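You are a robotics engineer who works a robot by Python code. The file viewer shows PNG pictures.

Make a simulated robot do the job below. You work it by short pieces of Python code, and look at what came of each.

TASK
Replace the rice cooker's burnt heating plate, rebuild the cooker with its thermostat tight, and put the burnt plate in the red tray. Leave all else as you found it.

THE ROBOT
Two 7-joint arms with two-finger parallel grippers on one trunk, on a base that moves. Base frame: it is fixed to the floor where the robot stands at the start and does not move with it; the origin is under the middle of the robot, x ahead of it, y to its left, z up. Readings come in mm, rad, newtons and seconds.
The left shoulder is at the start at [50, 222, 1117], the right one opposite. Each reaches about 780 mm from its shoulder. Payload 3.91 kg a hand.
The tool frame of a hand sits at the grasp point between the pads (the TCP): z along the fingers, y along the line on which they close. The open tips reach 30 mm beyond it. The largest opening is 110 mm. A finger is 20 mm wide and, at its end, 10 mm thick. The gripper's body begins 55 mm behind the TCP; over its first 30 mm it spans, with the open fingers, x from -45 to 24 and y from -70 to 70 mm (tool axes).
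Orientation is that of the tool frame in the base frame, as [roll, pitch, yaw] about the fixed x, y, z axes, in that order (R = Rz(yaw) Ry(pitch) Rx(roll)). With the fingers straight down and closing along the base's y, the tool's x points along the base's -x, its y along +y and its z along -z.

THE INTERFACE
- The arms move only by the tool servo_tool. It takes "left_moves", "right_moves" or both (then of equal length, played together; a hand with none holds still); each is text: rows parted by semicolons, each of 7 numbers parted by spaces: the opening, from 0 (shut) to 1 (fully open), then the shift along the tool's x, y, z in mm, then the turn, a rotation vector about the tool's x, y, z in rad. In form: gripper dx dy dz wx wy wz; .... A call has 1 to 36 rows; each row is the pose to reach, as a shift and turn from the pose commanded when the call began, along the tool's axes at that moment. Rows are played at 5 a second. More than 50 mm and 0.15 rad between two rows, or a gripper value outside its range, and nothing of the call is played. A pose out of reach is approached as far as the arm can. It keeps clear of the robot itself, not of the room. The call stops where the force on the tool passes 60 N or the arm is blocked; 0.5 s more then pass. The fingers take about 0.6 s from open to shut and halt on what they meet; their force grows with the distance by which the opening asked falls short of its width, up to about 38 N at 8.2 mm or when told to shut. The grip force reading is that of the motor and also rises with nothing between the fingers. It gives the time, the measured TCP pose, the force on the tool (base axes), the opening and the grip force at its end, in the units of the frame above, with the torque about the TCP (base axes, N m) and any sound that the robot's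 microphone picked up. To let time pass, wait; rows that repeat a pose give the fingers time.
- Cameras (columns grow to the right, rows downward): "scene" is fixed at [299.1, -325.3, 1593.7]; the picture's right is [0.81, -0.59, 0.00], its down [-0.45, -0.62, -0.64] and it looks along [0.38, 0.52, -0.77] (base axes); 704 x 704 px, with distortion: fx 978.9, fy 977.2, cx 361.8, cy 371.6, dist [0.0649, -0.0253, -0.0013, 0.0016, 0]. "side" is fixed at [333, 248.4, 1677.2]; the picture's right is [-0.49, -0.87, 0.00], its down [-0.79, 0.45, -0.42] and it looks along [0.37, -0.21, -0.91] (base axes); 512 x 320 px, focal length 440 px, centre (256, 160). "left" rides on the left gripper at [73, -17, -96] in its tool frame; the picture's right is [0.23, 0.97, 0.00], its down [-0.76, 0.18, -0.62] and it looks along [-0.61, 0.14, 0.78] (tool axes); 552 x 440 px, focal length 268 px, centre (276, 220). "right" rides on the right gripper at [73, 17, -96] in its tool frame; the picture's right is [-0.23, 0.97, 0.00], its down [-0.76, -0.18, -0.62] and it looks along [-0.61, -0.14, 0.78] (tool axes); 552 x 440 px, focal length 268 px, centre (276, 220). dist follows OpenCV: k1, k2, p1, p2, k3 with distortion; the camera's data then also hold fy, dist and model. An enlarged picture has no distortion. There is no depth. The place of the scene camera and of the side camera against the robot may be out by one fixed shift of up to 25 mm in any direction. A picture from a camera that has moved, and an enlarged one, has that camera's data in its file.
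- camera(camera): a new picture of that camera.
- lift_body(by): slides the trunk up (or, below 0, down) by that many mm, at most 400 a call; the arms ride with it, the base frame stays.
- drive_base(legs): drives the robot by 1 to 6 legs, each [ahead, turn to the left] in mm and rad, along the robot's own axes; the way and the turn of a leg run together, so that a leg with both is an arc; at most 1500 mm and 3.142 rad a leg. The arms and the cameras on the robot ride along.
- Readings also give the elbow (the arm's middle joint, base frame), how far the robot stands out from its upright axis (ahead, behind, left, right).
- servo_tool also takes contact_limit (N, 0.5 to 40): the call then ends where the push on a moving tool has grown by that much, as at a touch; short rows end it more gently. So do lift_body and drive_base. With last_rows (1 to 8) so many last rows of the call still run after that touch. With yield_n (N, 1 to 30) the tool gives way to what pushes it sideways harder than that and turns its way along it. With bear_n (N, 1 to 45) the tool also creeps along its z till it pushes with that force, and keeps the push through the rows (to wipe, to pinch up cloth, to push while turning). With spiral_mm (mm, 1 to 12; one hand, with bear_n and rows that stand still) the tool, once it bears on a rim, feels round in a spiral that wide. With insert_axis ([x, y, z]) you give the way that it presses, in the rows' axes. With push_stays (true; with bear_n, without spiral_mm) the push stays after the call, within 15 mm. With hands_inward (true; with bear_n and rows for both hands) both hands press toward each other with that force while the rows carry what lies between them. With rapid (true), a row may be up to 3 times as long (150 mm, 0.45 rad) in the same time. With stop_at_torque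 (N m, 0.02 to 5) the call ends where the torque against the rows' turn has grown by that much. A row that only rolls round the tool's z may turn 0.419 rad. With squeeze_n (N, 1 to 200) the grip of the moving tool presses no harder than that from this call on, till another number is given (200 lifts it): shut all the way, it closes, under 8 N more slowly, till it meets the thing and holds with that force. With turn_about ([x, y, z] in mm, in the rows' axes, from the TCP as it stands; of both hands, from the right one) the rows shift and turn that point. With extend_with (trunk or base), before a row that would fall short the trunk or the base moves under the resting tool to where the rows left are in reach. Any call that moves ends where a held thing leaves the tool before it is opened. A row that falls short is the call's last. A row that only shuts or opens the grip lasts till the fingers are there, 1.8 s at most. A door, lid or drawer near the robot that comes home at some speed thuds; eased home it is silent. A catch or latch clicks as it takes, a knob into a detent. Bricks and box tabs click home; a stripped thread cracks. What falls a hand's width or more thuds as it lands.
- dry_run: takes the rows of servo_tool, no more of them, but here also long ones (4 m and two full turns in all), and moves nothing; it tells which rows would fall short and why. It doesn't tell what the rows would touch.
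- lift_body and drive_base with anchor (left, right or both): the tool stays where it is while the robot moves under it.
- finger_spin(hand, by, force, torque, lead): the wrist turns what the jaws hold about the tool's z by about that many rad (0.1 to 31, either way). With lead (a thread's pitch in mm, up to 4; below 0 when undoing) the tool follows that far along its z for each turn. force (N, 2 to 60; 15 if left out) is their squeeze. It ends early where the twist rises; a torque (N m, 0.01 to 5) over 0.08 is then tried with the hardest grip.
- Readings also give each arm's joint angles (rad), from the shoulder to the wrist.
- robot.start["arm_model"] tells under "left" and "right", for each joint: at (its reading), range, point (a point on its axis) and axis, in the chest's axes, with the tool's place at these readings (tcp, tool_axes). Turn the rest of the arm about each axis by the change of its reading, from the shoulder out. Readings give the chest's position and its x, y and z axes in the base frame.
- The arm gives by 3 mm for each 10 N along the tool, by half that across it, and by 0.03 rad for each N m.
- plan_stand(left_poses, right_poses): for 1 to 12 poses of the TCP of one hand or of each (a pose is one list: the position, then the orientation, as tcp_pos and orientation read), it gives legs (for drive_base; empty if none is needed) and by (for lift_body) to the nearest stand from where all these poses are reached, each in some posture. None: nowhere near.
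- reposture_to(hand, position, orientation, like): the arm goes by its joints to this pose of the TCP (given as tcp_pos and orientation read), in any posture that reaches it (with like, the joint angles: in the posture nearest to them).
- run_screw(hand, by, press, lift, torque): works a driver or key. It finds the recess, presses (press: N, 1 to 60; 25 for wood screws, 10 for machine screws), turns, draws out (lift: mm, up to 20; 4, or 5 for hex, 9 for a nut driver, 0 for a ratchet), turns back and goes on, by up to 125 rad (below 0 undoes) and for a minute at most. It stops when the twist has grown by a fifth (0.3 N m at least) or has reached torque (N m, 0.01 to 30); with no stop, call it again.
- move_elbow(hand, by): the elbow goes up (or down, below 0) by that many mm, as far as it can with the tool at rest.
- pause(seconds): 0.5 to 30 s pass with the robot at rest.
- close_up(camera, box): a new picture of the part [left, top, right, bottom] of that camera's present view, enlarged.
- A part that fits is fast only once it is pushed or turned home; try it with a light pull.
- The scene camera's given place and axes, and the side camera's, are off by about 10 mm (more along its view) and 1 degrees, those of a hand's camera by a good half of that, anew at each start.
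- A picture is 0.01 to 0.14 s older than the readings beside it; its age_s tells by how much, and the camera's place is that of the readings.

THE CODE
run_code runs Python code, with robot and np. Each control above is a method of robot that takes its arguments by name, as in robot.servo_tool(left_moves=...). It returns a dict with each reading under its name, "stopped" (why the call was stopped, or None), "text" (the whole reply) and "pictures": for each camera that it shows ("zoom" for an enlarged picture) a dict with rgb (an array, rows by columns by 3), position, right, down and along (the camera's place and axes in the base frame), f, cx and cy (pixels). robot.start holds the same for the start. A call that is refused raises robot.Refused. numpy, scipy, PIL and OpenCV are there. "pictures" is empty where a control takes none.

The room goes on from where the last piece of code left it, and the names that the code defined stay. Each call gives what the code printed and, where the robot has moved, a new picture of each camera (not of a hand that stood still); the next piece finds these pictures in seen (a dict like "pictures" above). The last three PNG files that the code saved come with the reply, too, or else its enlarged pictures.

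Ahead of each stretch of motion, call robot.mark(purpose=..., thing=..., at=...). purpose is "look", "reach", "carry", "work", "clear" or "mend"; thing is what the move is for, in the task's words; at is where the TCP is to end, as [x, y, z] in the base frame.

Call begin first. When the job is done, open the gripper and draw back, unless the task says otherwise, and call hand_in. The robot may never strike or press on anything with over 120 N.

Request:
begin()

```text
The code runs in /workdir/runs/start0.
clock: 0.0
left_tcp_pos: [374.4, 151.9, 996.2]
left_orientation: [-3.141, 0.001, -3.14]
left_wrist_force: [0.2, 0.1, -0.1]
left_torque: [0.01, -0.01, 0.01]
left_width: 110.1
left_finger_force: 0.0
left_joint angles: [1.826, 0.787, -1.623, 2.046, -1.353, 1.602, -1.881]
left_elbow: [264.5, 418.7, 1174.6]
right_tcp_pos: [342.9, -215.8, 1028.5]
right_orientation: [3.142, 0.0, -3.14]
right_wrist_force: [0.4, -0.3, 0.5]
right_torque: [-0.03, -0.01, 0.0]
right_width: 110.3
right_finger_force: 0.1
right_joint angles: [1.381, 0.944, -0.958, 2.173, -1.396, 2.011, -1.908]
right_elbow: [237.7, -453.7, 1092.5]
trunk travel left (down, up): [-359.0, 123.0]
robot x, y, heading: [-1.9, 2.0, -0.005]
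stands out: [419.0, 293.0, 479.0, 523.0]
chest position: [-0.3, -0.0, 1117.3]
chest axes: [[1.0, 0.0, 0.0], [0.0, 1.0, 0.0], [0.0, 0.0, 1.0]]
at 0 s; pictures: scene, right, left, side
```

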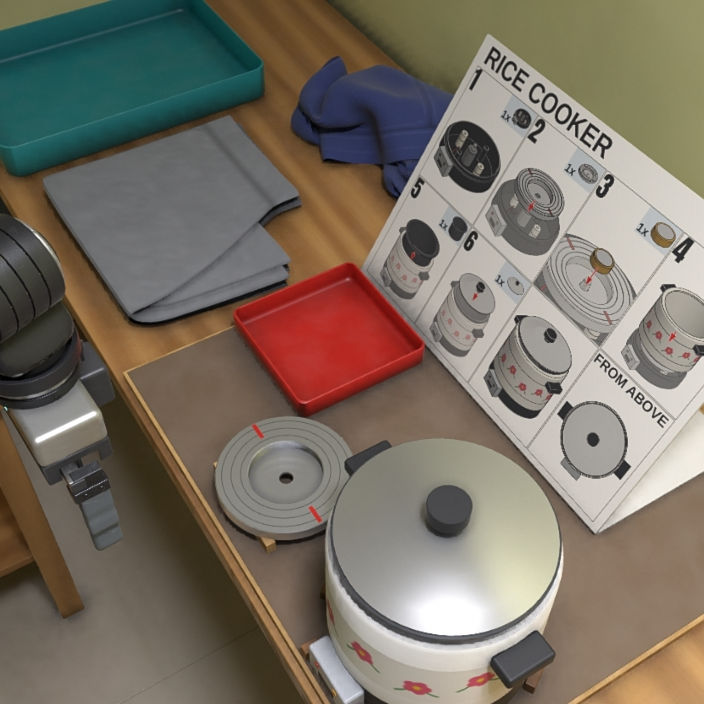

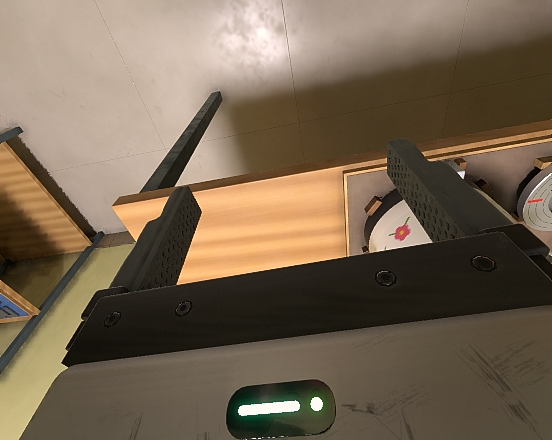

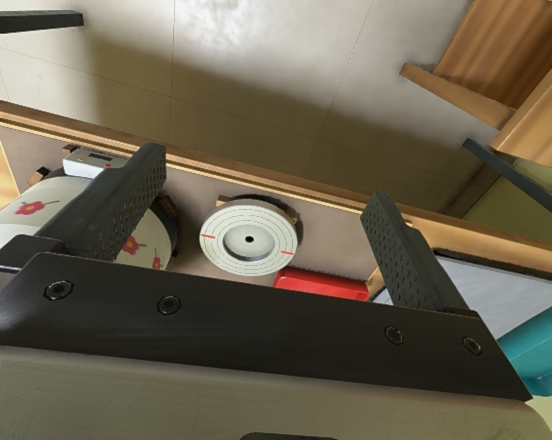

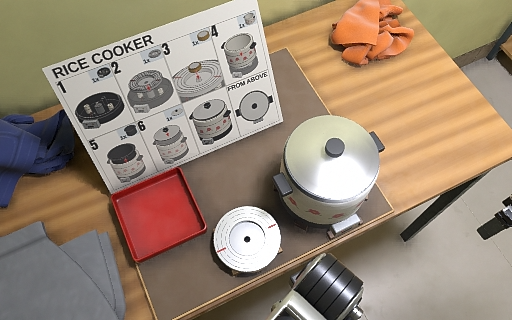

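```python
from PIL import Image
import cv2
print(robot.start.keys())
print(robot.start['text'] if 'text' in robot.start else '')
print(robot.start['arm_model'])
def save(p,name):
    Image.fromarray(p['rgb']).save(name)
r=robot.close_up(camera='scene',box=[420,60,600,260]); save(r['pictures']['zoom'],'a.png')
print({k:v for k,v in r['pictures']['zoom'].items() if k!='rgb'}, r['pictures']['zoom']['rgb'].shape)
r=robot.close_up(camera='scene',box=[520,170,704,400]); save(r['pictures']['zoom'],'b.png')
r=robot.close_up(camera='side',box=[40,0,290,190]); save(r['pictures']['zoom'],'c.png')
```

```text
dict_keys(['stopped', 'text', 'clock', 'left_tcp_pos', 'left_orientation', 'left_wrist_force', 'left_torque', 'left_width', 'left_finger_force', 'left_joint angles', 'left_elbow', 'right_tcp_pos', 'right_orientation', 'right_wrist_force', 'right_torque', 'right_width', 'right_finger_force', 'right_joint angles', 'right_elbow', 'trunk travel left (down, up)', 'robot x, y, heading', 'stands out', 'chest position', 'chest axes', 'pictures', 'arm_model'])
clock: 0.0
left_tcp_pos: [374.4, 151.9, 996.2]
left_orientation: [-3.141, 0.001, -3.14]
left_wrist_force: [0.2, 0.1, -0.1]
left_torque: [0.01, -0.01, 0.01]
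left_width: 110.1
left_finger_force: 0.0
left_joint angles: [1.826, 0.787, -1.623, 2.046, -1.353, 1.602, -1.881]
left_elbow: [264.5, 418.7, 1174.6]
right_tcp_pos: [342.9, -215.8, 1028.5]
right_orientation: [3.142, 0.0, -3.14]
right_wrist_force: [0.4, -0.3, 0.5]
right_torque: [-0.03, -0.01, 0.0]
right_width: 110.3
right_finger_force: 0.1
right_joint angles: [1.381, 0.944, -0.958, 2.173, -1.396, 2.011, -1.908]
right_elbow: [237.7, -453.7, 1092.5]
trunk travel left (down, up): [-359.0, 123.0]
robot x, y, heading: [-1.9, 2.0, -0.005]
stands out: [419.0, 293.0, 479.0, 523.0]
chest position: [-0.3, -0.0, 1117.3]
chest axes: [[1.0, 0.0, 0.0], [0.0, 1.0, 0.0], [0.0, 0.0, 1.0]]
{'left': {'at': [1.82579, 0.78714, -1.62351, 2.04622, -1.35263, 1.60256, -1.88199], 'range': [[-1.15192, 2.96706], [-0.40143, 2.56563], [-2.56563, 2.56563], [0.03491, 2.51327], [-2.86234, 2.86234], [-2.00713, 2.00713], [-3.00197, 3.00197]], 'point': [[50.0, 157.8, 0.0], [50.0, 222.2, 0.0], [111.0, 285.5, 15.9], [267.2, 418.9, 55.5], [314.1, 337.5, 62.8], [374.4, 151.2, 69.1], [374.4, 151.2, 14.1]], 'axis': [[0.0, -1.0, 0.0], [-0.2523, 0.0, 0.9676], [-0.683, -0.7084, -0.1781], [0.2158, 0.0372, -0.9757], [-0.3077, 0.9509, -0.0318], [0.9514, 0.3079, 0.0004], [-0.0005, 0.0, 1.0]], 'slides': [False, False, False, False, False, False, False], 'tcp': [374.5, 151.2, -120.9], 'tool_axes': [[-1.0, -0.0018, -0.0005], [-0.0018, 1.0, 0.0], [0.0005, 0.0, -1.0]]}, 'right': {'at': [1.38021, 0.94352, -0.95784, 2.17241, -1.39626, 2.00992, -1.90799], 'range': [[-1.15192, 2.96706], [-0.40143, 2.56563], [-2.56563, 2.56563], [0.03491, 2.51327], [-2.86234, 2.86234], [-2.00713, 2.00713], [-3.00197, 3.00197]], 'point': [[50.0, -157.8, 0.0], [50.0, -222.2, 0.0], [101.4, -294.5, -9.9], [236.7, -453.6, -24.3], [282.4, -382.8, 18.0],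 [341.1, -215.6, 101.3], [341.1, -215.6, 46.3]], 'axis': [[0.0, -1.0, 0.0], [-0.1895, 0.0, -0.9819], [0.5762, -0.8097, -0.1112], [-0.3024, -0.3376, 0.8914], [0.2999, 0.854, 0.4252], [-0.9435, 0.3312, 0.0001], [-0.0001, 0.0001, -1.0]], 'slides': [False, False, False, False, False, False, False], 'tcp': [341.1, -215.6, -88.7], 'tool_axes': [[-1.0, 0.0004, 0.0001], [0.0004, 1.0, 0.0001], [-0.0001, 0.0001, -1.0]]}}
{'position': array([ 299.1, -325.3, 1593.7]), 'right': array([ 0.809 , -0.5879,  0.    ]), 'down': array([-0.4498, -0.619 , -0.6438]), 'along': array([ 0.3785,  0.5208, -0.7652]), 'f': 3469.0, 'cx': -169.8, 'cy': 1097.5, 'age_s': 0.088} (704, 704, 3)
at 0 s; pictures: a.png, b.png, c.png
```

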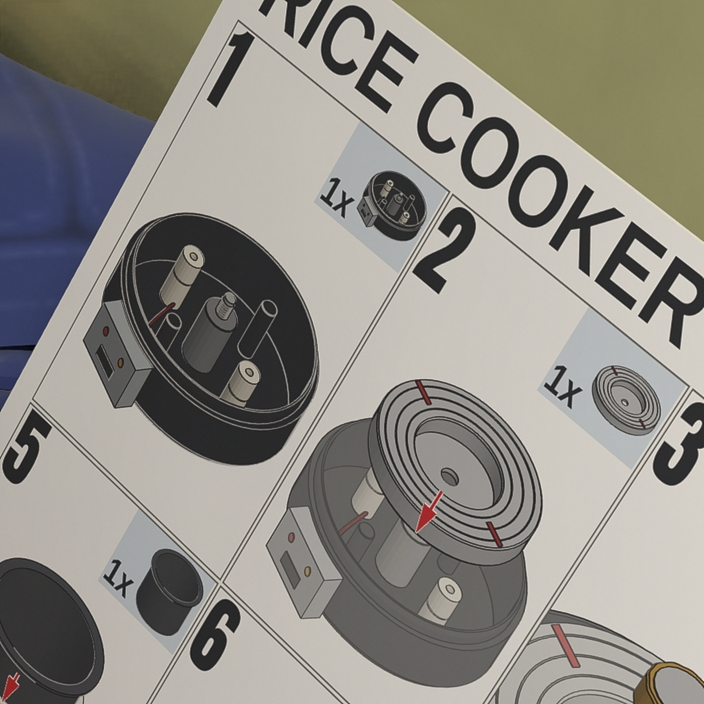

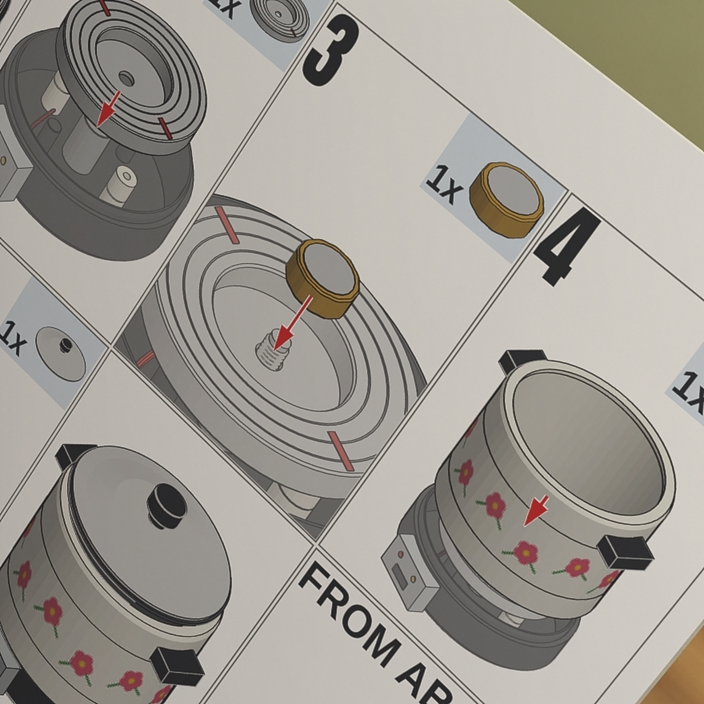

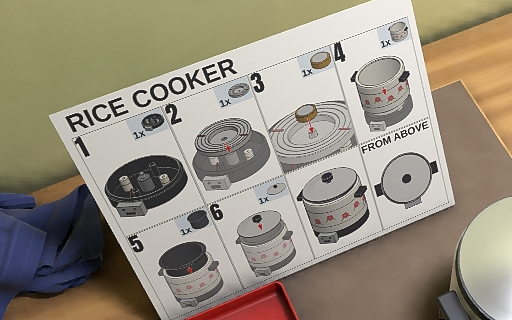

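```python
r=robot.close_up(camera='scene',box=[370,190,540,370]); save(r['pictures']['zoom'],'a.png')
r=robot.close_up(camera='scene',box=[470,290,680,500]); save(r['pictures']['zoom'],'b.png')
r=robot.close_up(camera='scene',box=[430,100,530,200]); save(r['pictures']['zoom'],'c.png')
```

```text
at 0 s; pictures: a.png, b.png, c.png
```

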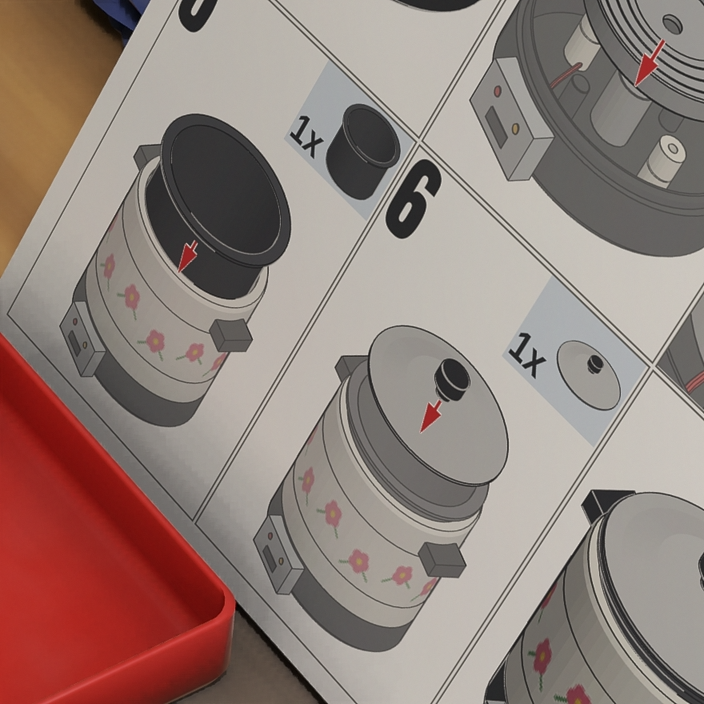

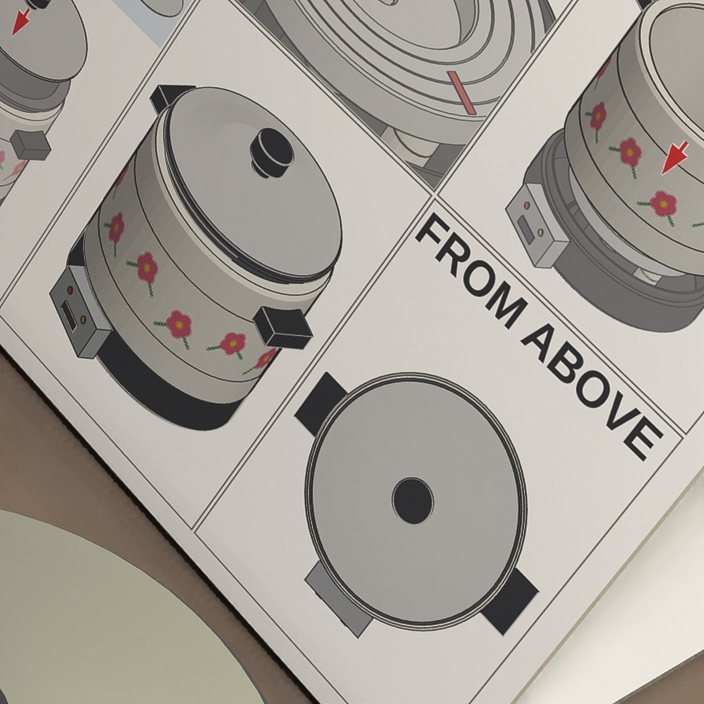

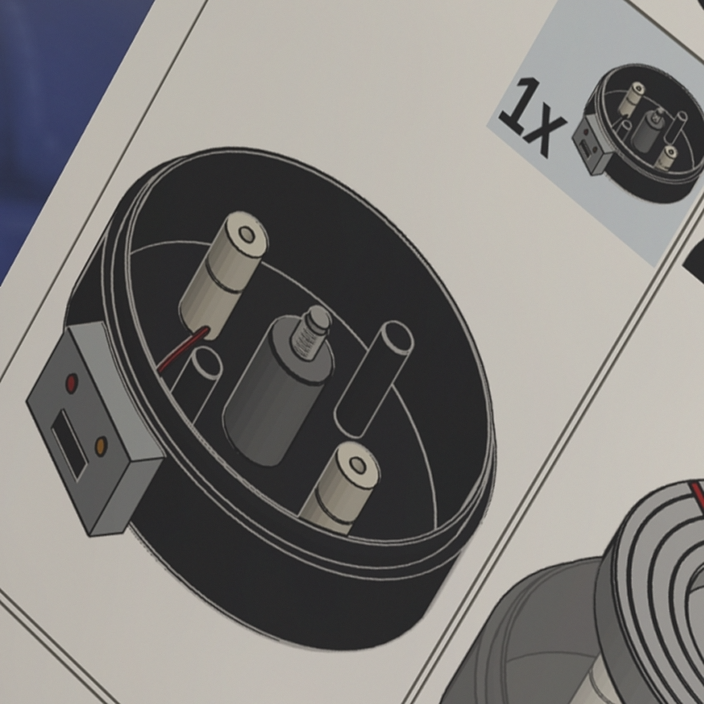

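```python
Z={}
def zoom(cam,box,name):
    r=robot.close_up(camera=cam,box=box); p=r['pictures']['zoom']; save(p,name+'.png'); Z[name]=p; return p
zoom('scene',[290,414,580,704],'sc_cook');
zoom('scene',[200,390,380,570],'sc_plate');
zoom('side',[250,100,410,250],'sd_cook');
```

```text
at 0 s; pictures: sc_cook.png, sc_plate.png, sd_cook.png
```

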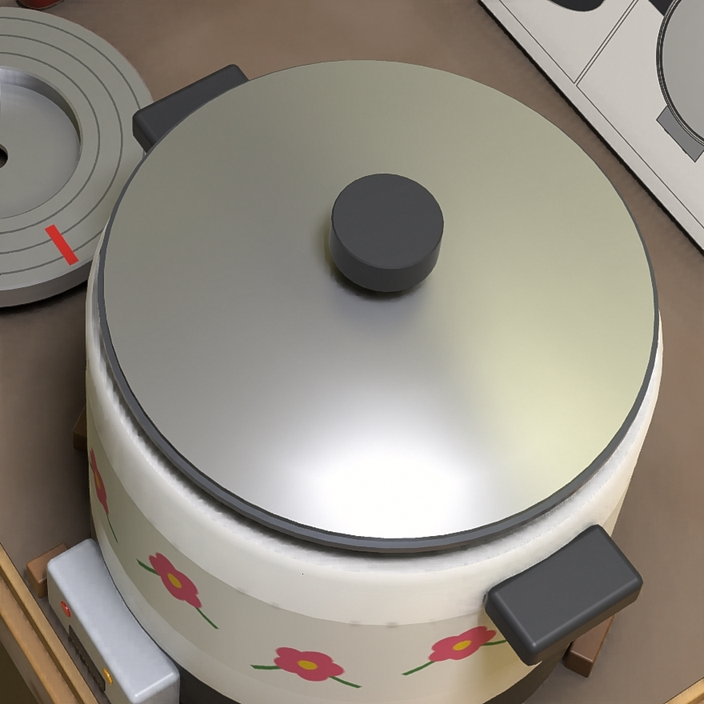

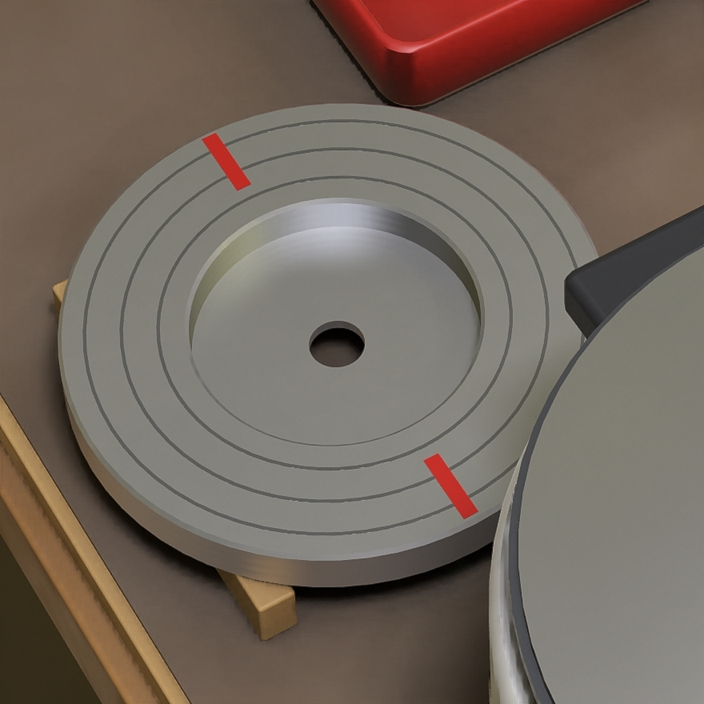

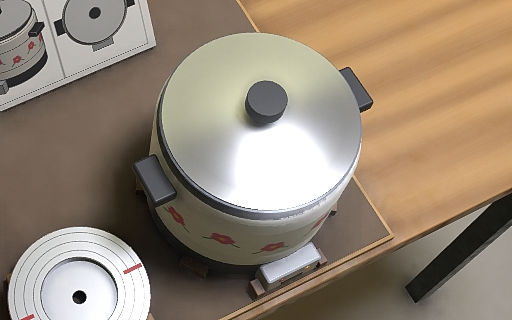

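```python
zoom('side',[195,195,300,285],'sd_plate');
zoom('left',[180,180,320,292],'l_plate');
zoom('left',[0,110,200,280],'l_cook');
for k,p in Z.items(): print(k,{a:b for a,b in p.items() if a!='rgb'},p['rgb'].shape)
for k,p in robot.start['pictures'].items(): print(k,{a:b for a,b in p.items() if a!='rgb'},p['rgb'].shape)
```

```text
sc_cook {'position': array([ 299.1, -325.3, 1593.7]), 'right': array([ 0.809 , -0.5879,  0.    ]), 'down': array([-0.4498, -0.619 , -0.6438]), 'along': array([ 0.3785,  0.5208, -0.7652]), 'f': 2383.7, 'cx': 174.9, 'cy': -102.7, 'age_s': 0.088} (704, 704, 3)
sc_plate {'position': array([ 299.1, -325.3, 1593.7]), 'right': array([ 0.809 , -0.5879,  0.    ]), 'down': array([-0.4498, -0.619 , -0.6438]), 'along': array([ 0.3785,  0.5208, -0.7652]), 'f': 3829.3, 'cx': 632.5, 'cy': -72.3, 'age_s': 0.088} (704, 704, 3)
sd_cook {'position': array([ 333. ,  248.4, 1677.2]), 'right': array([-0.4938, -0.8696,  0.    ]), 'down': array([-0.7881,  0.4475, -0.4227]), 'along': array([ 0.3676, -0.2088, -0.9063]), 'f': 937.8, 'cx': 98.1, 'cy': 128.0, 'age_s': 0.075} (320, 512, 3)
sd_plate {'position': array([ 333. ,  248.4, 1677.2]), 'right': array([-0.4938, -0.8696,  0.    ]), 'down': array([-0.7881,  0.4475, -0.4227]), 'along': array([ 0.3676, -0.2088, -0.9063]), 'f': 1563.0, 'cx': 286.2, 'cy': -124.4, 'age_s': 0.075} (320, 512, 3)
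l_plate {'position': array([ 301.4,  135.4, 1093.1]), 'right': array([-0.2294,  0.9733, -0.0021]), 'down': array([0.7606, 0.1805, 0.6237]), 'along': array([ 0.6074,  0.1415, -0.7817]), 'f': 1053.6, 'cx': 378.1, 'cy': 157.1, 'age_s': 0.013} (440, 552, 3)
l_cook {'position': array([ 301.4,  135.4, 1093.1]), 'right': array([-0.2294,  0.9733, -0.0021]), 'down': array([0.7606, 0.1805, 0.6237]), 'along': array([ 0.6074,  0.1415, -0.7817]), 'f': 694.1, 'cx': 714.4, 'cy': 284.7, 'age_s': 0.013} (440, 552, 3)
scene {'position': array([ 299.1, -325.3, 1593.7]), 'right': array([ 0.809 , -0.5879,  0.    ]), 'down': array([-0.4498, -0.619 , -0.6438]), 'along': array([ 0.3785,  0.5208, -0.7652]), 'f': 978.9, 'cx': 361.8, 'cy': 371.6, 'fy': 977.2, 'dist': array([ 0.0649, -0.0253, -0.0013,  0.0016,  0.    ]), 'model': 'radial', 'age_s': 0.088} (704, 704, 3)
right {'position': array([ 268.5, -198.1, 1124.8]), 'right': array([ 2.261e-01,  9.741e-01, -6.000e-04]), 'down': array([ 0.7614, -0.1764,  0.6239]), 'along': array([ 0.6077, -0.1415, -0.7815]), 'f': 268.2, 'cx': 276.0, 'cy': 220.0, 'age_s': 0.048} (440, 552, 3)
left {'position': array([ 301.4,  135.4, 1093.1]), 'right': array([-0.2294,  0.9733, -0.0021]), 'down': array([0.7606, 0.1805, 0.6237]), 'along': array([ 0.6074,  0.1415, -0.7817]), 'f': 268.2, 'cx': 276.0, 'cy': 220.0, 'age_s': 0.013} (440, 552, 3)
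side {'position': array([ 333. ,  248.4, 1677.2]), 'right': array([-0.4938, -0.8696,  0.    ]), 'down': array([-0.7881,  0.4475, -0.4227]), 'along': array([ 0.3676, -0.2088, -0.9063]), 'f': 439.6, 'cx': 256.0, 'cy': 160.0, 'age_s': 0.075} (320, 512, 3)
at 0 s; pictures: sd_plate.png, l_plate.png, l_cook.png
```

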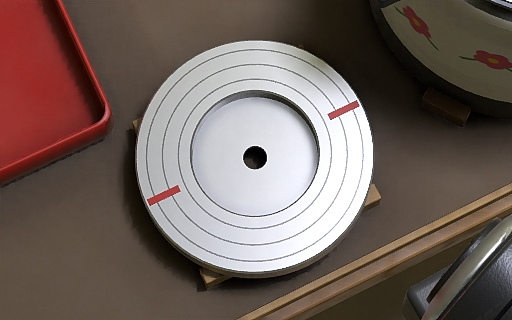

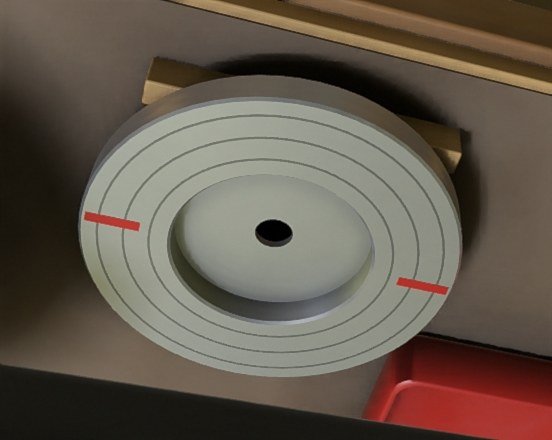

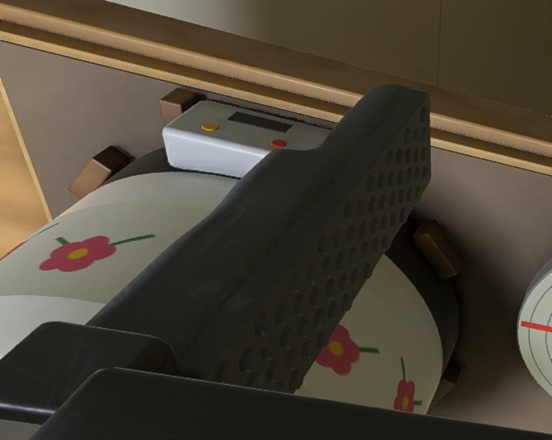

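```python
def ray(p,u,v):
    if 'dist' in p:
        K=np.array([[p['f'],0,p['cx']],[0,p.get('fy',p['f']),p['cy']],[0,0,1]])
        x,y=cv2.undistortPoints(np.array([[[u,v]]],float),K,np.array(p['dist']))[0,0]
    else:
        x=(u-p['cx'])/p['f']; y=(v-p['cy'])/p['f']
    d=np.array(p['along'])+x*np.array(p['right'])+y*np.array(p['down'])
    return np.array(p['position'],float),d/np.linalg.norm(d)
def tri(*obs):
    A=np.zeros((3,3));b=np.zeros(3);R=[]
    for p,u,v in obs:
        o,d=ray(p,u,v);M=np.eye(3)-np.outer(d,d);A+=M;b+=M@o;R.append((o,M))
    X=np.linalg.solve(A,b)
    return X.round(1),[round(float(np.linalg.norm(M@(X-o))),1) for o,M in R]
def onz(p,u,v,z):
    o,d=ray(p,u,v);return (o+d*(z-o[2])/d[2])
def proj(p,X):
    X=np.atleast_2d(np.array(X,float))-p['position']
    c=np.stack([X@p['right'],X@p['down'],X@p['along']],1)
    if 'dist' in p:
        K=np.array([[p['f'],0,p['cx']],[0,p.get('fy',p['f']),p['cy']],[0,0,1]])
        return cv2.projectPoints(c,np.zeros(3),np.zeros(3),K,np.array(p['dist']))[0][:,0]
    return np.stack([p['cx']+p['f']*c[:,0]/c[:,2],p['cy']+p['f']*c[:,1]/c[:,2]],1)
S=robot.start['pictures']
np.set_printoptions(suppress=True,precision=3,linewidth=150)
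pts={'hole':[(337,344),(255,157),(273.5,233)],
 'redL_out':[(209,136),(148,202),(447,291)],
 'redL_in':[(244,188),(179,189),(398,282)],
 'redR_in':[(431,457),(329,116),(139,227)],
 'redR_out':[(471,516),(358,104),(85,216)]}
for k,(a,b,c) in pts.items():
    print(k,tri((Z['sc_plate'],*a),(Z['sd_plate'],*b)),tri((Z['sc_plate'],*a),(Z['l_plate'],*c)),tri((Z['sd_plate'],*b),(Z['l_plate'],*c)),tri((Z['sc_plate'],*a),(Z['sd_plate'],*b),(Z['l_plate'],*c)))
print('knob',tri((Z['sc_cook'],387,221),(Z['sd_cook'],267,98)))
print('tray',tri((S['scene'],305,409),(S['side'],207,230)),tri((S['scene'],234,312),(S['side'],134,263)),tri((S['scene'],353,262),(S['side'],110,195)),tri((S['scene'],425,347),(S['side'],179,167)))
print('board',tri((S['scene'],125,373),(S['side'],158,322)))
zoom('right',[330,120,552,290],'r_cook');
```

```text
hole (array([548.2, 148.7, 799.8]), [4.7, 4.7]) (array([556.4, 151.8, 809.1]), [8.7, 8.7]) (array([532.6, 154.7, 844.6]), [0.3, 0.3]) (array([547.7, 149.9, 815.6]), [9.1, 8.0, 11.0])
redL_out (array([552.8, 214.3, 811.2]), [4.8, 4.8]) (array([559. , 216. , 822.3]), [8.2, 8.2]) (array([538.7, 215.3, 850.4]), [1.3, 1.3]) (array([551.1, 213.7, 827.9]), [9.1, 7.4, 9.5])
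redL_in (array([551.2, 195.8, 810.3]), [5.1, 5.1]) (array([558.1, 197.6, 822. ]), [8.7, 8.7]) (array([536. , 197.9, 853. ]), [1.2, 1.2]) (array([549.7, 195.5, 827.9]), [9.6, 8.1, 10.3])
redR_in (array([545.2, 101.7, 811.1]), [4.5, 4.5]) (array([554.3, 105.4, 819.2]), [9.0, 9.0]) (array([529.6, 111.9, 855.8]), [1.9, 1.9]) (array([545.6, 104.1, 825.4]), [8.9, 8.2, 11.8])
redR_out (array([543.8,  83.3, 809.7]), [4.8, 4.8]) (array([553.4,  86.8, 818.6]), [9.4, 9.4]) (array([527.4,  95.4, 857.4]), [2.3, 2.3]) (array([544.4,  85.9, 824.7]), [9.2, 8.9, 12.5])
knob (array([574.5, -49.1, 980.6]), [4.2, 4.2])
tray (array([609.2, 210.7, 796. ]), [7.0, 7.0]) (array([619.5, 367.6, 800.7]), [7.2, 7.2]) (array([776.5, 356. , 799.3]), [5.1, 5.1]) (array([760.8, 200.4, 802.6]), [4.4, 4.4])
board (array([491.4, 374.6, 783.3]), [0.8, 0.8])
at 0 s; pictures: r_cook.png
```

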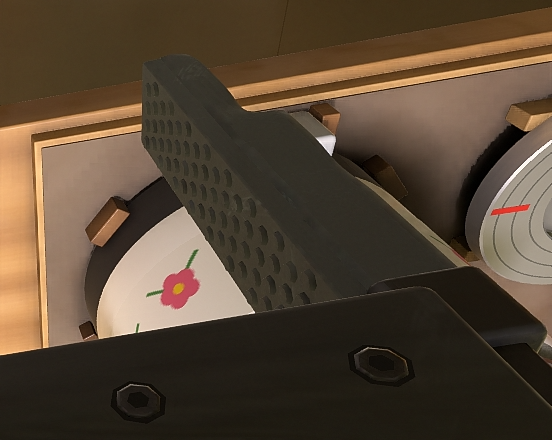

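```python
zoom('scene',[20,410,170,560],'sc_lg');
zoom('side',[440,185,512,255],'sd_rg');
zoom('side',[250,240,380,320],'sd_lg');
from scipy.spatial.transform import Rotation as Rot
def Rof(o): return Rot.from_euler('xyz',o).as_matrix()
st=robot.start
for h,p in (('left',Z['sc_lg']),('right',Z['sd_rg'])):
    R=Rof(st[h+'_orientation']);t=np.array(st[h+'_tcp_pos'])
    for q in [(10,-55,30),(-10,-55,30),(10,-65,30),(-10,-65,30),(10,55,30),(-10,55,30),(10,65,30),(-10,65,30)]:
        print(h,q,proj(p,t+R@np.array(q)))
```

```text
left (10, -55, 30) [[360.287 538.305]]
left (-10, -55, 30) [[474.675 474.131]]
left (10, -65, 30) [[389.001 583.03 ]]
left (-10, -65, 30) [[503.908 517.93 ]]
left (10, 55, 30) [[69.672 85.636]]
left (-10, 55, 30) [[178.549  30.456]]
left (10, 65, 30) [[45.349 47.75 ]]
left (-10, 65, 30) [[153.745  -6.707]]
right (10, -55, 30) [[595.872  37.17 ]]
right (-10, -55, 30) [[556.035  -7.654]]
right (10, -65, 30) [[616.322  24.3  ]]
right (-10, -65, 30) [[576.394 -20.267]]
right (10, 55, 30) [[362.868 183.808]]
right (-10, 55, 30) [[324.154 136.006]]
right (10, 65, 30) [[340.925 197.618]]
right (-10, 65, 30) [[302.325 149.531]]
at 0 s; pictures: sc_lg.png, sd_rg.png, sd_lg.png
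```

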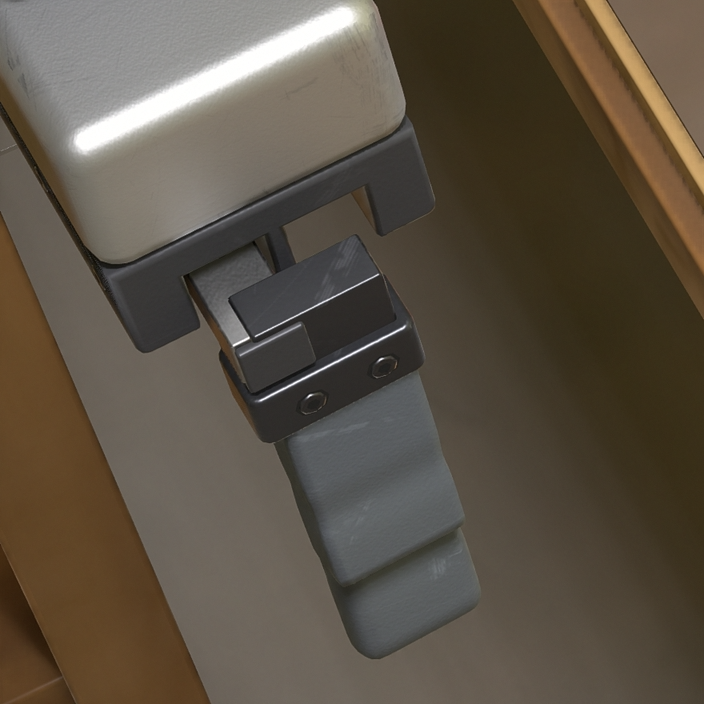

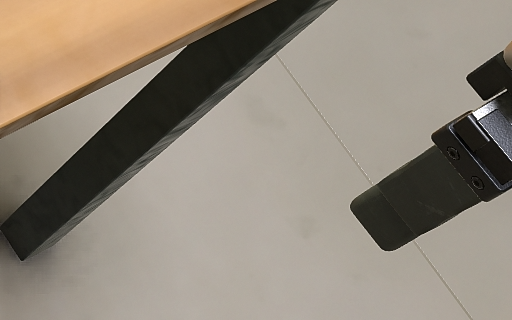

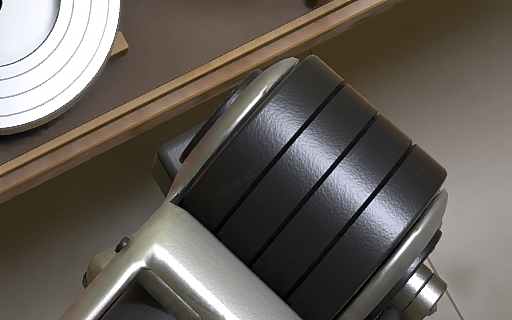

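```python
def sheet(names,out,cols=2):
    ims=[Z[n]['rgb'] if isinstance(n,str) else n for n in names]
    h=max(i.shape[0] for i in ims);w=max(i.shape[1] for i in ims)
    rows=(len(ims)+cols-1)//cols
    M=np.zeros((rows*h,cols*w,3),np.uint8)
    for k,i in enumerate(ims): M[(k//cols)*h:(k//cols)*h+i.shape[0],(k%cols)*w:(k%cols)*w+i.shape[1]]=i
    Image.fromarray(M).save(out)
def draw(p,X,col=(0,255,0),img=None,r=2):
    im=p['rgb'].copy() if img is None else img
    for u,v in proj(p,X):
        if abs(u)<5000 and abs(v)<5000: cv2.circle(im,(int(round(u)),int(round(v))),r,col,-1)
    return im
zoom('left',[110,125,190,189],'l_f1');zoom('left',[340,175,420,239],'l_f2')
zoom('right',[140,170,220,234],'r_f1');zoom('right',[365,125,445,189],'r_f2')
tips=np.array([(10,-55,30),(-10,-55,30),(10,-65,30),(-10,-65,30),(10,55,30),(-10,55,30),(10,65,30),(-10,65,30)],float)
ims=[]
for h,n in (('left','l_f1'),('left','l_f2'),('right','r_f1'),('right','r_f2')):
    R=Rof(st[h+'_orientation']);t=np.array(st[h+'_tcp_pos'])
    ims.append(draw(Z[n],t+tips@R.T))
    print(n,proj(Z[n],t+tips@R.T).round(0).tolist())
zoom('right',[470,140,552,240],'r_plate')
zoom('side',[295,185,400,250],'sd_panel')
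sheet(ims,'s.png')
```

```text
l_f1 [[420.0, 121.0], [423.0, 361.0], [275.0, 90.0], [290.0, 335.0], [1834.0, 423.0], [1729.0, 617.0], [1948.0, 448.0], [1835.0, 637.0]]
l_f2 [[-1161.0, -222.0], [-1158.0, 17.0], [-1306.0, -253.0], [-1291.0, -9.0], [253.0, 80.0], [148.0, 273.0], [367.0, 104.0], [254.0, 294.0]]
r_f1 [[237.0, 134.0], [342.0, 325.0], [123.0, 158.0], [236.0, 345.0], [1644.0, -163.0], [1643.0, 74.0], [1789.0, -193.0], [1775.0, 48.0]]
r_f2 [[-1310.0, 443.0], [-1205.0, 634.0], [-1423.0, 467.0], [-1311.0, 655.0], [98.0, 146.0], [96.0, 383.0], [242.0, 116.0], [228.0, 357.0]]
at 0 s; pictures: r_plate.png, sd_panel.png, s.png
```

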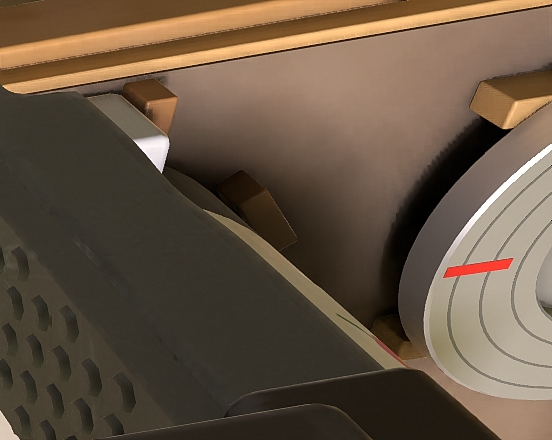

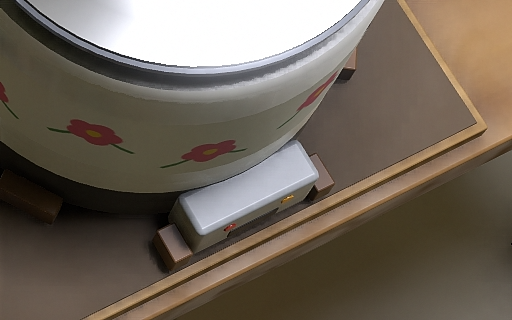

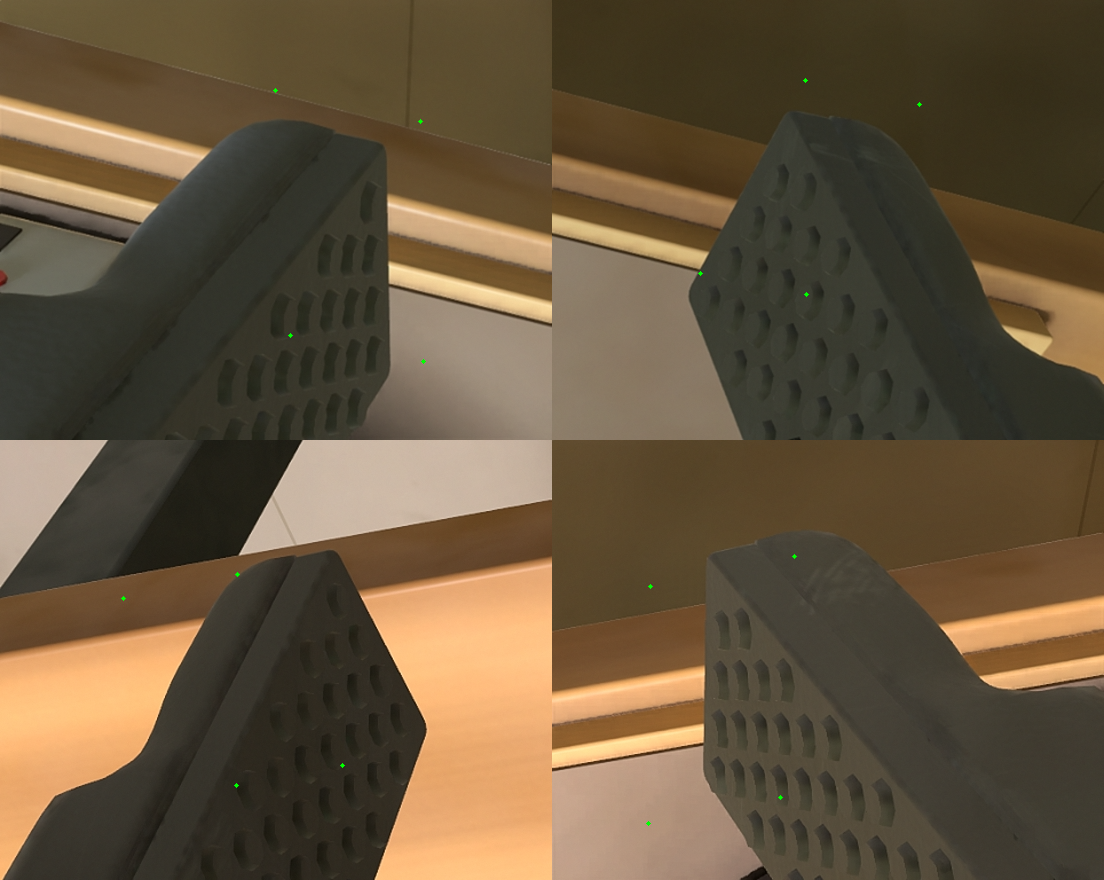

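```python
from scipy.optimize import least_squares
for n,p in Z.items():
    p['cam']={'sc':'scene','sd':'side','l':'left','r':'right'}[n.split('_')[0]]
for c,p in S.items(): p['cam']=c
def zoom(cam,box,name):
    r=robot.close_up(camera=cam,box=[int(b) for b in box]); p=r['pictures']['zoom']; p['cam']=cam; save(p,name+'.png'); Z[name]=p; return p
CAMS=['scene','side','left','right']
CAL={c:np.zeros(6) for c in CAMS}
def cor(p,cal=None):
    d=(CAL if cal is None else cal)[p['cam']]
    R=np.stack([p['right'],p['down'],p['along']],1)
    U,_,Vt=np.linalg.svd(R);R=U@Vt
    R2=R@Rot.from_rotvec(d[3:]).as_matrix()
    q=dict(p);q['position']=np.array(p['position'])+R@d[:3];q['right'],q['down'],q['along']=R2.T
    return q
OBS=[]  # (name, pic, u, v, sigma)
KN=[]   # (X, pic, u, v, sigma)
def ob(name,p,u,v,s=1.5): OBS.append((name,Z[p] if isinstance(p,str) else p,u,v,s))
for k,(a,b,c) in pts.items():
    ob(k,'sc_plate',*a);ob(k,'sd_plate',*b,1);ob(k,'l_plate',*c,1)
ob('redR_out','r_plate',444.5,273);ob('redR_in','r_plate',512,263)
ob('ledR','sc_cook',66,608,2);ob('ledY','sc_cook',107,676,2)
ob('ledR','l_cook',280,143);ob('ledY','l_cook',210,126)
ob('ledR','sd_panel',230,228);ob('ledY','sd_panel',288,200)
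ob('bc','sd_panel',487,127,2);ob('bc','r_cook',32,135,2)
ob('fl2','sd_panel',94,133);ob('fl2','l_cook',337,348)
ob('fl4','sc_cook',308,664,2);ob('fl4','l_cook',78,254);ob('fl4','r_cook',179,289)
ob('fl3','sc_cook',175,580,2);ob('fl3','sd_panel',209,151)
ob('knob','sc_cook',387,221);ob('knob','sd_cook',267,98)
ob('bat','sc_plate',261,609,3);ob('bat','sd_plate',381,198,2);ob('bat','l_plate',146,81,2);ob('bat','r_plate',513,99,3)
def kn(h,r,q,p,u,v,s): KN.append((np.array(r[h+'_tcp_pos'])+Rof(r[h+'_orientation'])@np.array(q,float),Z[p],u,v,s))
kn('left',st,(10,-65,30),'sc_lg',366,664,8);kn('left',st,(-10,-65,30),'sc_lg',484,606,8)
kn('right',st,(10,65,30),'sd_rg',386,254,5);kn('right',st,(-10,65,30),'sd_rg',347,204,5)
for q,p,u,v in [((10,-55,30),'l_f1',386,143),((-10,-55,30),'l_f1',391,376),((10,55,30),'l_f2',238,109),((-10,55,30),'l_f2',135,296)]: kn('left',st,q,p,u,v,6)
for q,p,u,v in [((10,-55,30),'r_f1',335,108),((-10,-55,30),'r_f1',428,289),((10,55,30),'r_f2',155,112),((-10,55,30),'r_f2',150,338)]: kn('right',st,q,p,u,v,6)
PT={}
EXTRA=[lambda P,cal:[(P['redL_out'][2]-P['redR_out'][2])/0.3,(P['redL_in'][2]-P['redR_in'][2])/0.3,(P['redL_in'][2]-P['redL_out'][2])/0.3]]
def BA(verbose=True):
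    global CAL
    names=sorted({o[0] for o in OBS})
    X0=[tri(*[(cor(o[1]),o[2],o[3]) for o in OBS if o[0]==n])[0] for n in names]
    def unpack(x):
        return {c:x[6*i:6*i+6] for i,c in enumerate(CAMS)},{n:x[24+3*i:27+3*i] for i,n in enumerate(names)}
    def f(x):
        cal,P=unpack(x);r=[];cache={}
        def C(p):
            if id(p) not in cache: cache[id(p)]=cor(p,cal)
            return cache[id(p)]
        for n,p,u,v,s in OBS: r+=list((proj(C(p),P[n])[0]-(u,v))/s)
        for X,p,u,v,s in KN: r+=list((proj(C(p),X)[0]-(u,v))/s)
        for c in CAMS:
            sp,sr=(14,0.012) if c in('scene','side') else (4,0.007)
            r+=list(cal[c][:3]/sp)+list(cal[c][3:]/sr)
        for e in EXTRA: r+=list(e(P,cal))
        return np.array(r)
    x0=np.concatenate([CAL[c] for c in CAMS]+X0)
    sol=least_squares(f,x0,loss='soft_l1',f_scale=2,x_scale='jac')
    CAL,P=unpack(sol.x);PT.update(P)
    sd=np.sqrt(np.diag(np.linalg.inv(sol.jac.T@sol.jac)))
    if verbose:
        for i,c in enumerate(CAMS): print(c,CAL[c],sd[6*i:6*i+6])
        for i,n in enumerate(names): print(n,P[n].round(1),sd[24+3*i:27+3*i].round(1))
        res=sol.fun
        print([(o[0],o[1]['cam'],res[2*i:2*i+2].round(1).tolist()) for i,o in enumerate(OBS) if np.abs(res[2*i:2*i+2]).max()>1.5])
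        print(res[2*len(OBS):2*len(OBS)+2*len(KN)].round(1))
BA()
```

```text
scene [  0.933 -21.359  -3.34   -0.003   0.     -0.027] [4.559 4.292 4.591 0.005 0.005 0.005]
side [-14.237  -7.534  -6.04    0.01   -0.007  -0.015] [7.053 5.448 4.235 0.006 0.008 0.004]
left [ 2.717 -1.846  1.524  0.001 -0.006 -0.003] [1.01  0.776 0.58  0.005 0.006 0.003]
right [-5.821  3.654 -4.445  0.002 -0.003  0.008] [0.687 0.798 0.663 0.005 0.004 0.003]
bat [510.  106.1 803.5] [1.7 1.2 2.5]
bc [ 472.1 -153.2  783.1] [1.9 1.3 3.4]
fl2 [530.5  29.4 883.7] [1.7 1.  2.3]
fl3 [518.9 -31.  811.8] [2.1 1.4 3.2]
fl4 [534.1 -91.3 850.7] [1.9 1.  2.3]
hole [564.  158.2 807.5] [2.1 1.4 2.6]
knob [592.2 -37.8 992. ] [2.  1.3 2.6]
ledR [484.  -19.2 812.5] [1.5 1.  2.5]
ledY [482.2 -47.5 812.8] [1.5 1.1 2.6]
redL_in [566.1 205.3 818.9] [2.1 1.7 2.4]
redL_out [567.1 224.2 818.8] [2.1 1.8 2.4]
redR_in [561.7 111.2 818.9] [1.9 1.2 2.4]
redR_out [560.9  92.3 818.7] [1.9 1.1 2.4]
[('fl4', 'scene', [1.8, -6.2]), ('fl4', 'right', [0.1, -11.4]), ('fl3', 'scene', [-3.8, 1.2]), ('fl3', 'side', [-0.8, -3.3])]
[-0.   0.5 -0.3 -0.1  0.1  0.1  0.2  0.3  0.2 -0.2  0.3  1.   0.  -0.9 -0.3  0.2 -0.5 -0.6  0.2  0.5 -0.  -0.3  0.2  0.8]
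at 0 s; pictures: none, as the robot has not moved
```

```python
OBS[:]=[o for o in OBS if o[0] not in('fl3','fl4')]
ob('fl4','sc_cook',308,664,2);ob('fl4','r_cook',179,289)
ob('fl3','sc_cook',175,580,2);ob('fl3','sd_panel',209,151)
OBS[:]=[o for o in OBS if o[0] not in('fl3','fl4')]
BA()
def ortho(p,z,x0,x1,y0,y1,s=1.0,grid=50):
    xs=np.arange(x1,x0,-1/s);ys=np.arange(y1,y0,-1/s)
    Y,X=np.meshgrid(ys,xs)
    uv=proj(cor(p),np.stack([X.ravel(),Y.ravel(),np.full(X.size,z)],1)).reshape(*X.shape,2).astype(np.float32)
    im=cv2.remap(p['rgb'],uv[...,0],uv[...,1],cv2.INTER_CUBIC)
    if grid:
        for x in range(int(np.ceil(x0/grid))*grid,int(x1),grid):
            v=int(round((x1-x)*s));cv2.line(im,(0,v),(12,v),(0,255,0),1);cv2.putText(im,str(x),(14,v+4),0,0.35,(0,255,0))
            for y in range(int(np.ceil(y0/grid))*grid,int(y1),grid): cv2.circle(im,(int(round((y1-y)*s)),v),1,(0,255,0),-1)
        for y in range(int(np.ceil(y0/grid))*grid,int(y1),grid):
            u=int(round((y1-y)*s));cv2.line(im,(u,0),(u,12),(0,255,0),1);cv2.putText(im,str(y),(u-12,24),0,0.35,(0,255,0))
    return im
Image.fromarray(ortho(S['side'],780,420,1150,-700,500,0.9)).save('o1.png')
Image.fromarray(ortho(S['scene'],780,420,1150,-700,500,0.9)).save('o2.png')
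```

```text
scene [  1.461 -17.143  -4.977   0.002   0.001  -0.022] [4.554 4.419 5.285 0.005 0.005 0.005]
side [-15.421 -11.759  -8.176   0.006  -0.006  -0.011] [7.133 5.302 4.319 0.006 0.008 0.004]
left [ 1.786 -1.942  1.666  0.    -0.    -0.001] [0.948 0.772 0.578 0.005 0.006 0.003]
right [-5.654  3.459 -4.568  0.    -0.004  0.007] [0.738 0.8   0.661 0.005 0.004 0.003]
bat [510.8 107.1 802. ] [1.8 1.1 2.6]
bc [ 471.8 -152.9  782.2] [1.8 1.3 3.2]
fl2 [531.   29.9 882.5] [1.8 1.  2.3]
hole [565.1 159.4 806. ] [2.2 1.4 2.7]
knob [592.7 -38.3 990. ] [2.2 1.3 2.6]
ledR [484.1 -18.5 811. ] [1.6 1.1 2.7]
ledY [482.3 -46.9 811.2] [1.6 1.2 2.7]
redL_in [567.4 206.8 817.4] [2.2 1.6 2.5]
redL_out [568.5 225.7 817.3] [2.2 1.8 2.5]
redR_in [562.6 112.2 817.5] [2.  1.1 2.5]
redR_out [561.7  93.2 817.2] [2.  1.1 2.5]
[]
[-0.   0.4 -0.3 -0.2  0.1 -0.4  0.2 -0.1  0.1 -0.1  0.1  1.1  0.1 -1.  -0.3  0.1 -0.4 -0.8  0.2  0.2 -0.  -0.2  0.1  0.9]
at 0 s; pictures: o1.png, o2.png
```

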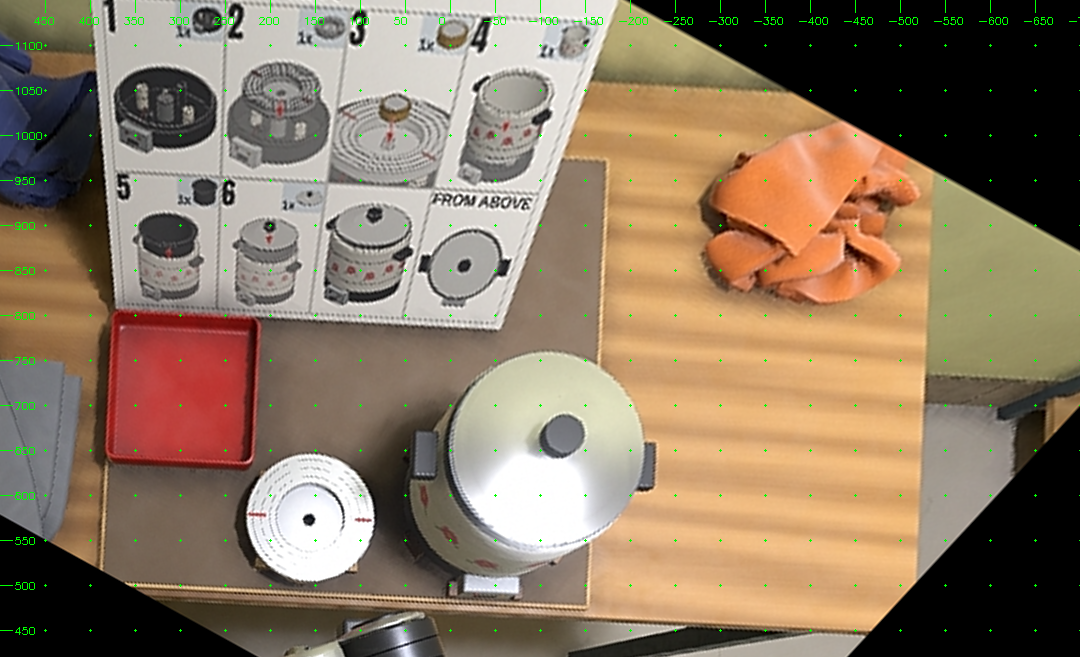

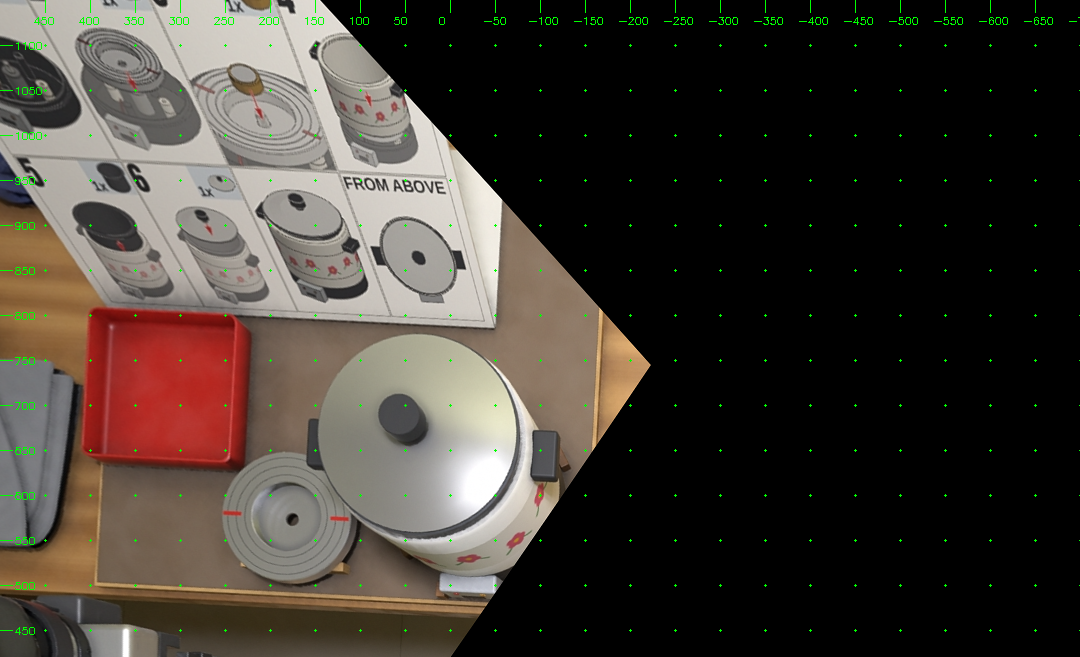

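```python
def circ(c,r,z,n=180,a0=0,a1=2*np.pi):
    a=np.linspace(a0,a1,n);return np.stack([c[0]+r*np.cos(a),c[1]+r*np.sin(a),np.full(n,z)],1)
def fitcirc(obs,x0,fix={}):
    # obs: list of (pic,[(u,v)..]); x=[cx,cy,r,z]
    ps=[(cor(Z[p] if isinstance(p,str) else p),uv) for p,uv in obs]
    free=[i for i in range(4) if i not in fix]
    def full(x):
        y=np.array(x0,float);y[free]=x
        for i,v in fix.items(): y[i]=v
        return y
    def f(x):
        y=full(x);return [np.linalg.norm(onz(p,u,v,y[3])[:2]-y[:2])-y[2] for p,uv in ps for u,v in uv]
    s=least_squares(f,np.array(x0,float)[free],loss='soft_l1',f_scale=0.5);return full(s.x).round(1),round(float(np.std(s.fun)),2)
print('lid',fitcirc([('sc_cook',[(360,60),(104,270),(655,310),(390,538),(160,146),(590,461),(200,472),(560,130)]),('sd_cook',[(255,33),(161,110),(361,130),(265,211)])],[592,-38,84,960]))
print('knob',fitcirc([('sc_cook',[(332,220),(443,222),(387,174),(387,269)]),('sd_cook',[(246,98),(288,98),(267,80),(267,117)])],[592,-38,16,990]))
print('handleR',tri((cor(Z['sc_cook']),528,640),(cor(Z['sd_cook']),373,103)),tri((cor(Z['sc_cook']),642,577),(cor(Z['sd_cook']),349,67)))
print('handleL',tri((cor(Z['sc_cook']),133,113),(cor(Z['sd_cook']),157,202)),tri((cor(Z['sc_cook']),237,64),(cor(Z['sd_cook']),134,163)))
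zoom('scene',[440,590,560,704],'sc_h');zoom('scene',[410,470,490,550],'sc_k');zoom('side',[268,160,340,215],'sd_h');
```

```text
lid (array([592.7, -38.2,  86.7, 954.2]), 0.48)
knob (array([593. , -38.4,  17.3, 989.9]), 0.28)
handleR (array([ 565.6, -148. ,  925.3]), [0.6, 0.6]) (array([ 607.9, -152. ,  923. ]), [0.7, 0.7])
handleL (array([576.1,  74.3, 928. ]), [0.2, 0.2]) (array([619.2,  72.7, 924.9]), [0.3, 0.3])
at 0 s; pictures: sc_h.png, sc_k.png, sd_h.png
```

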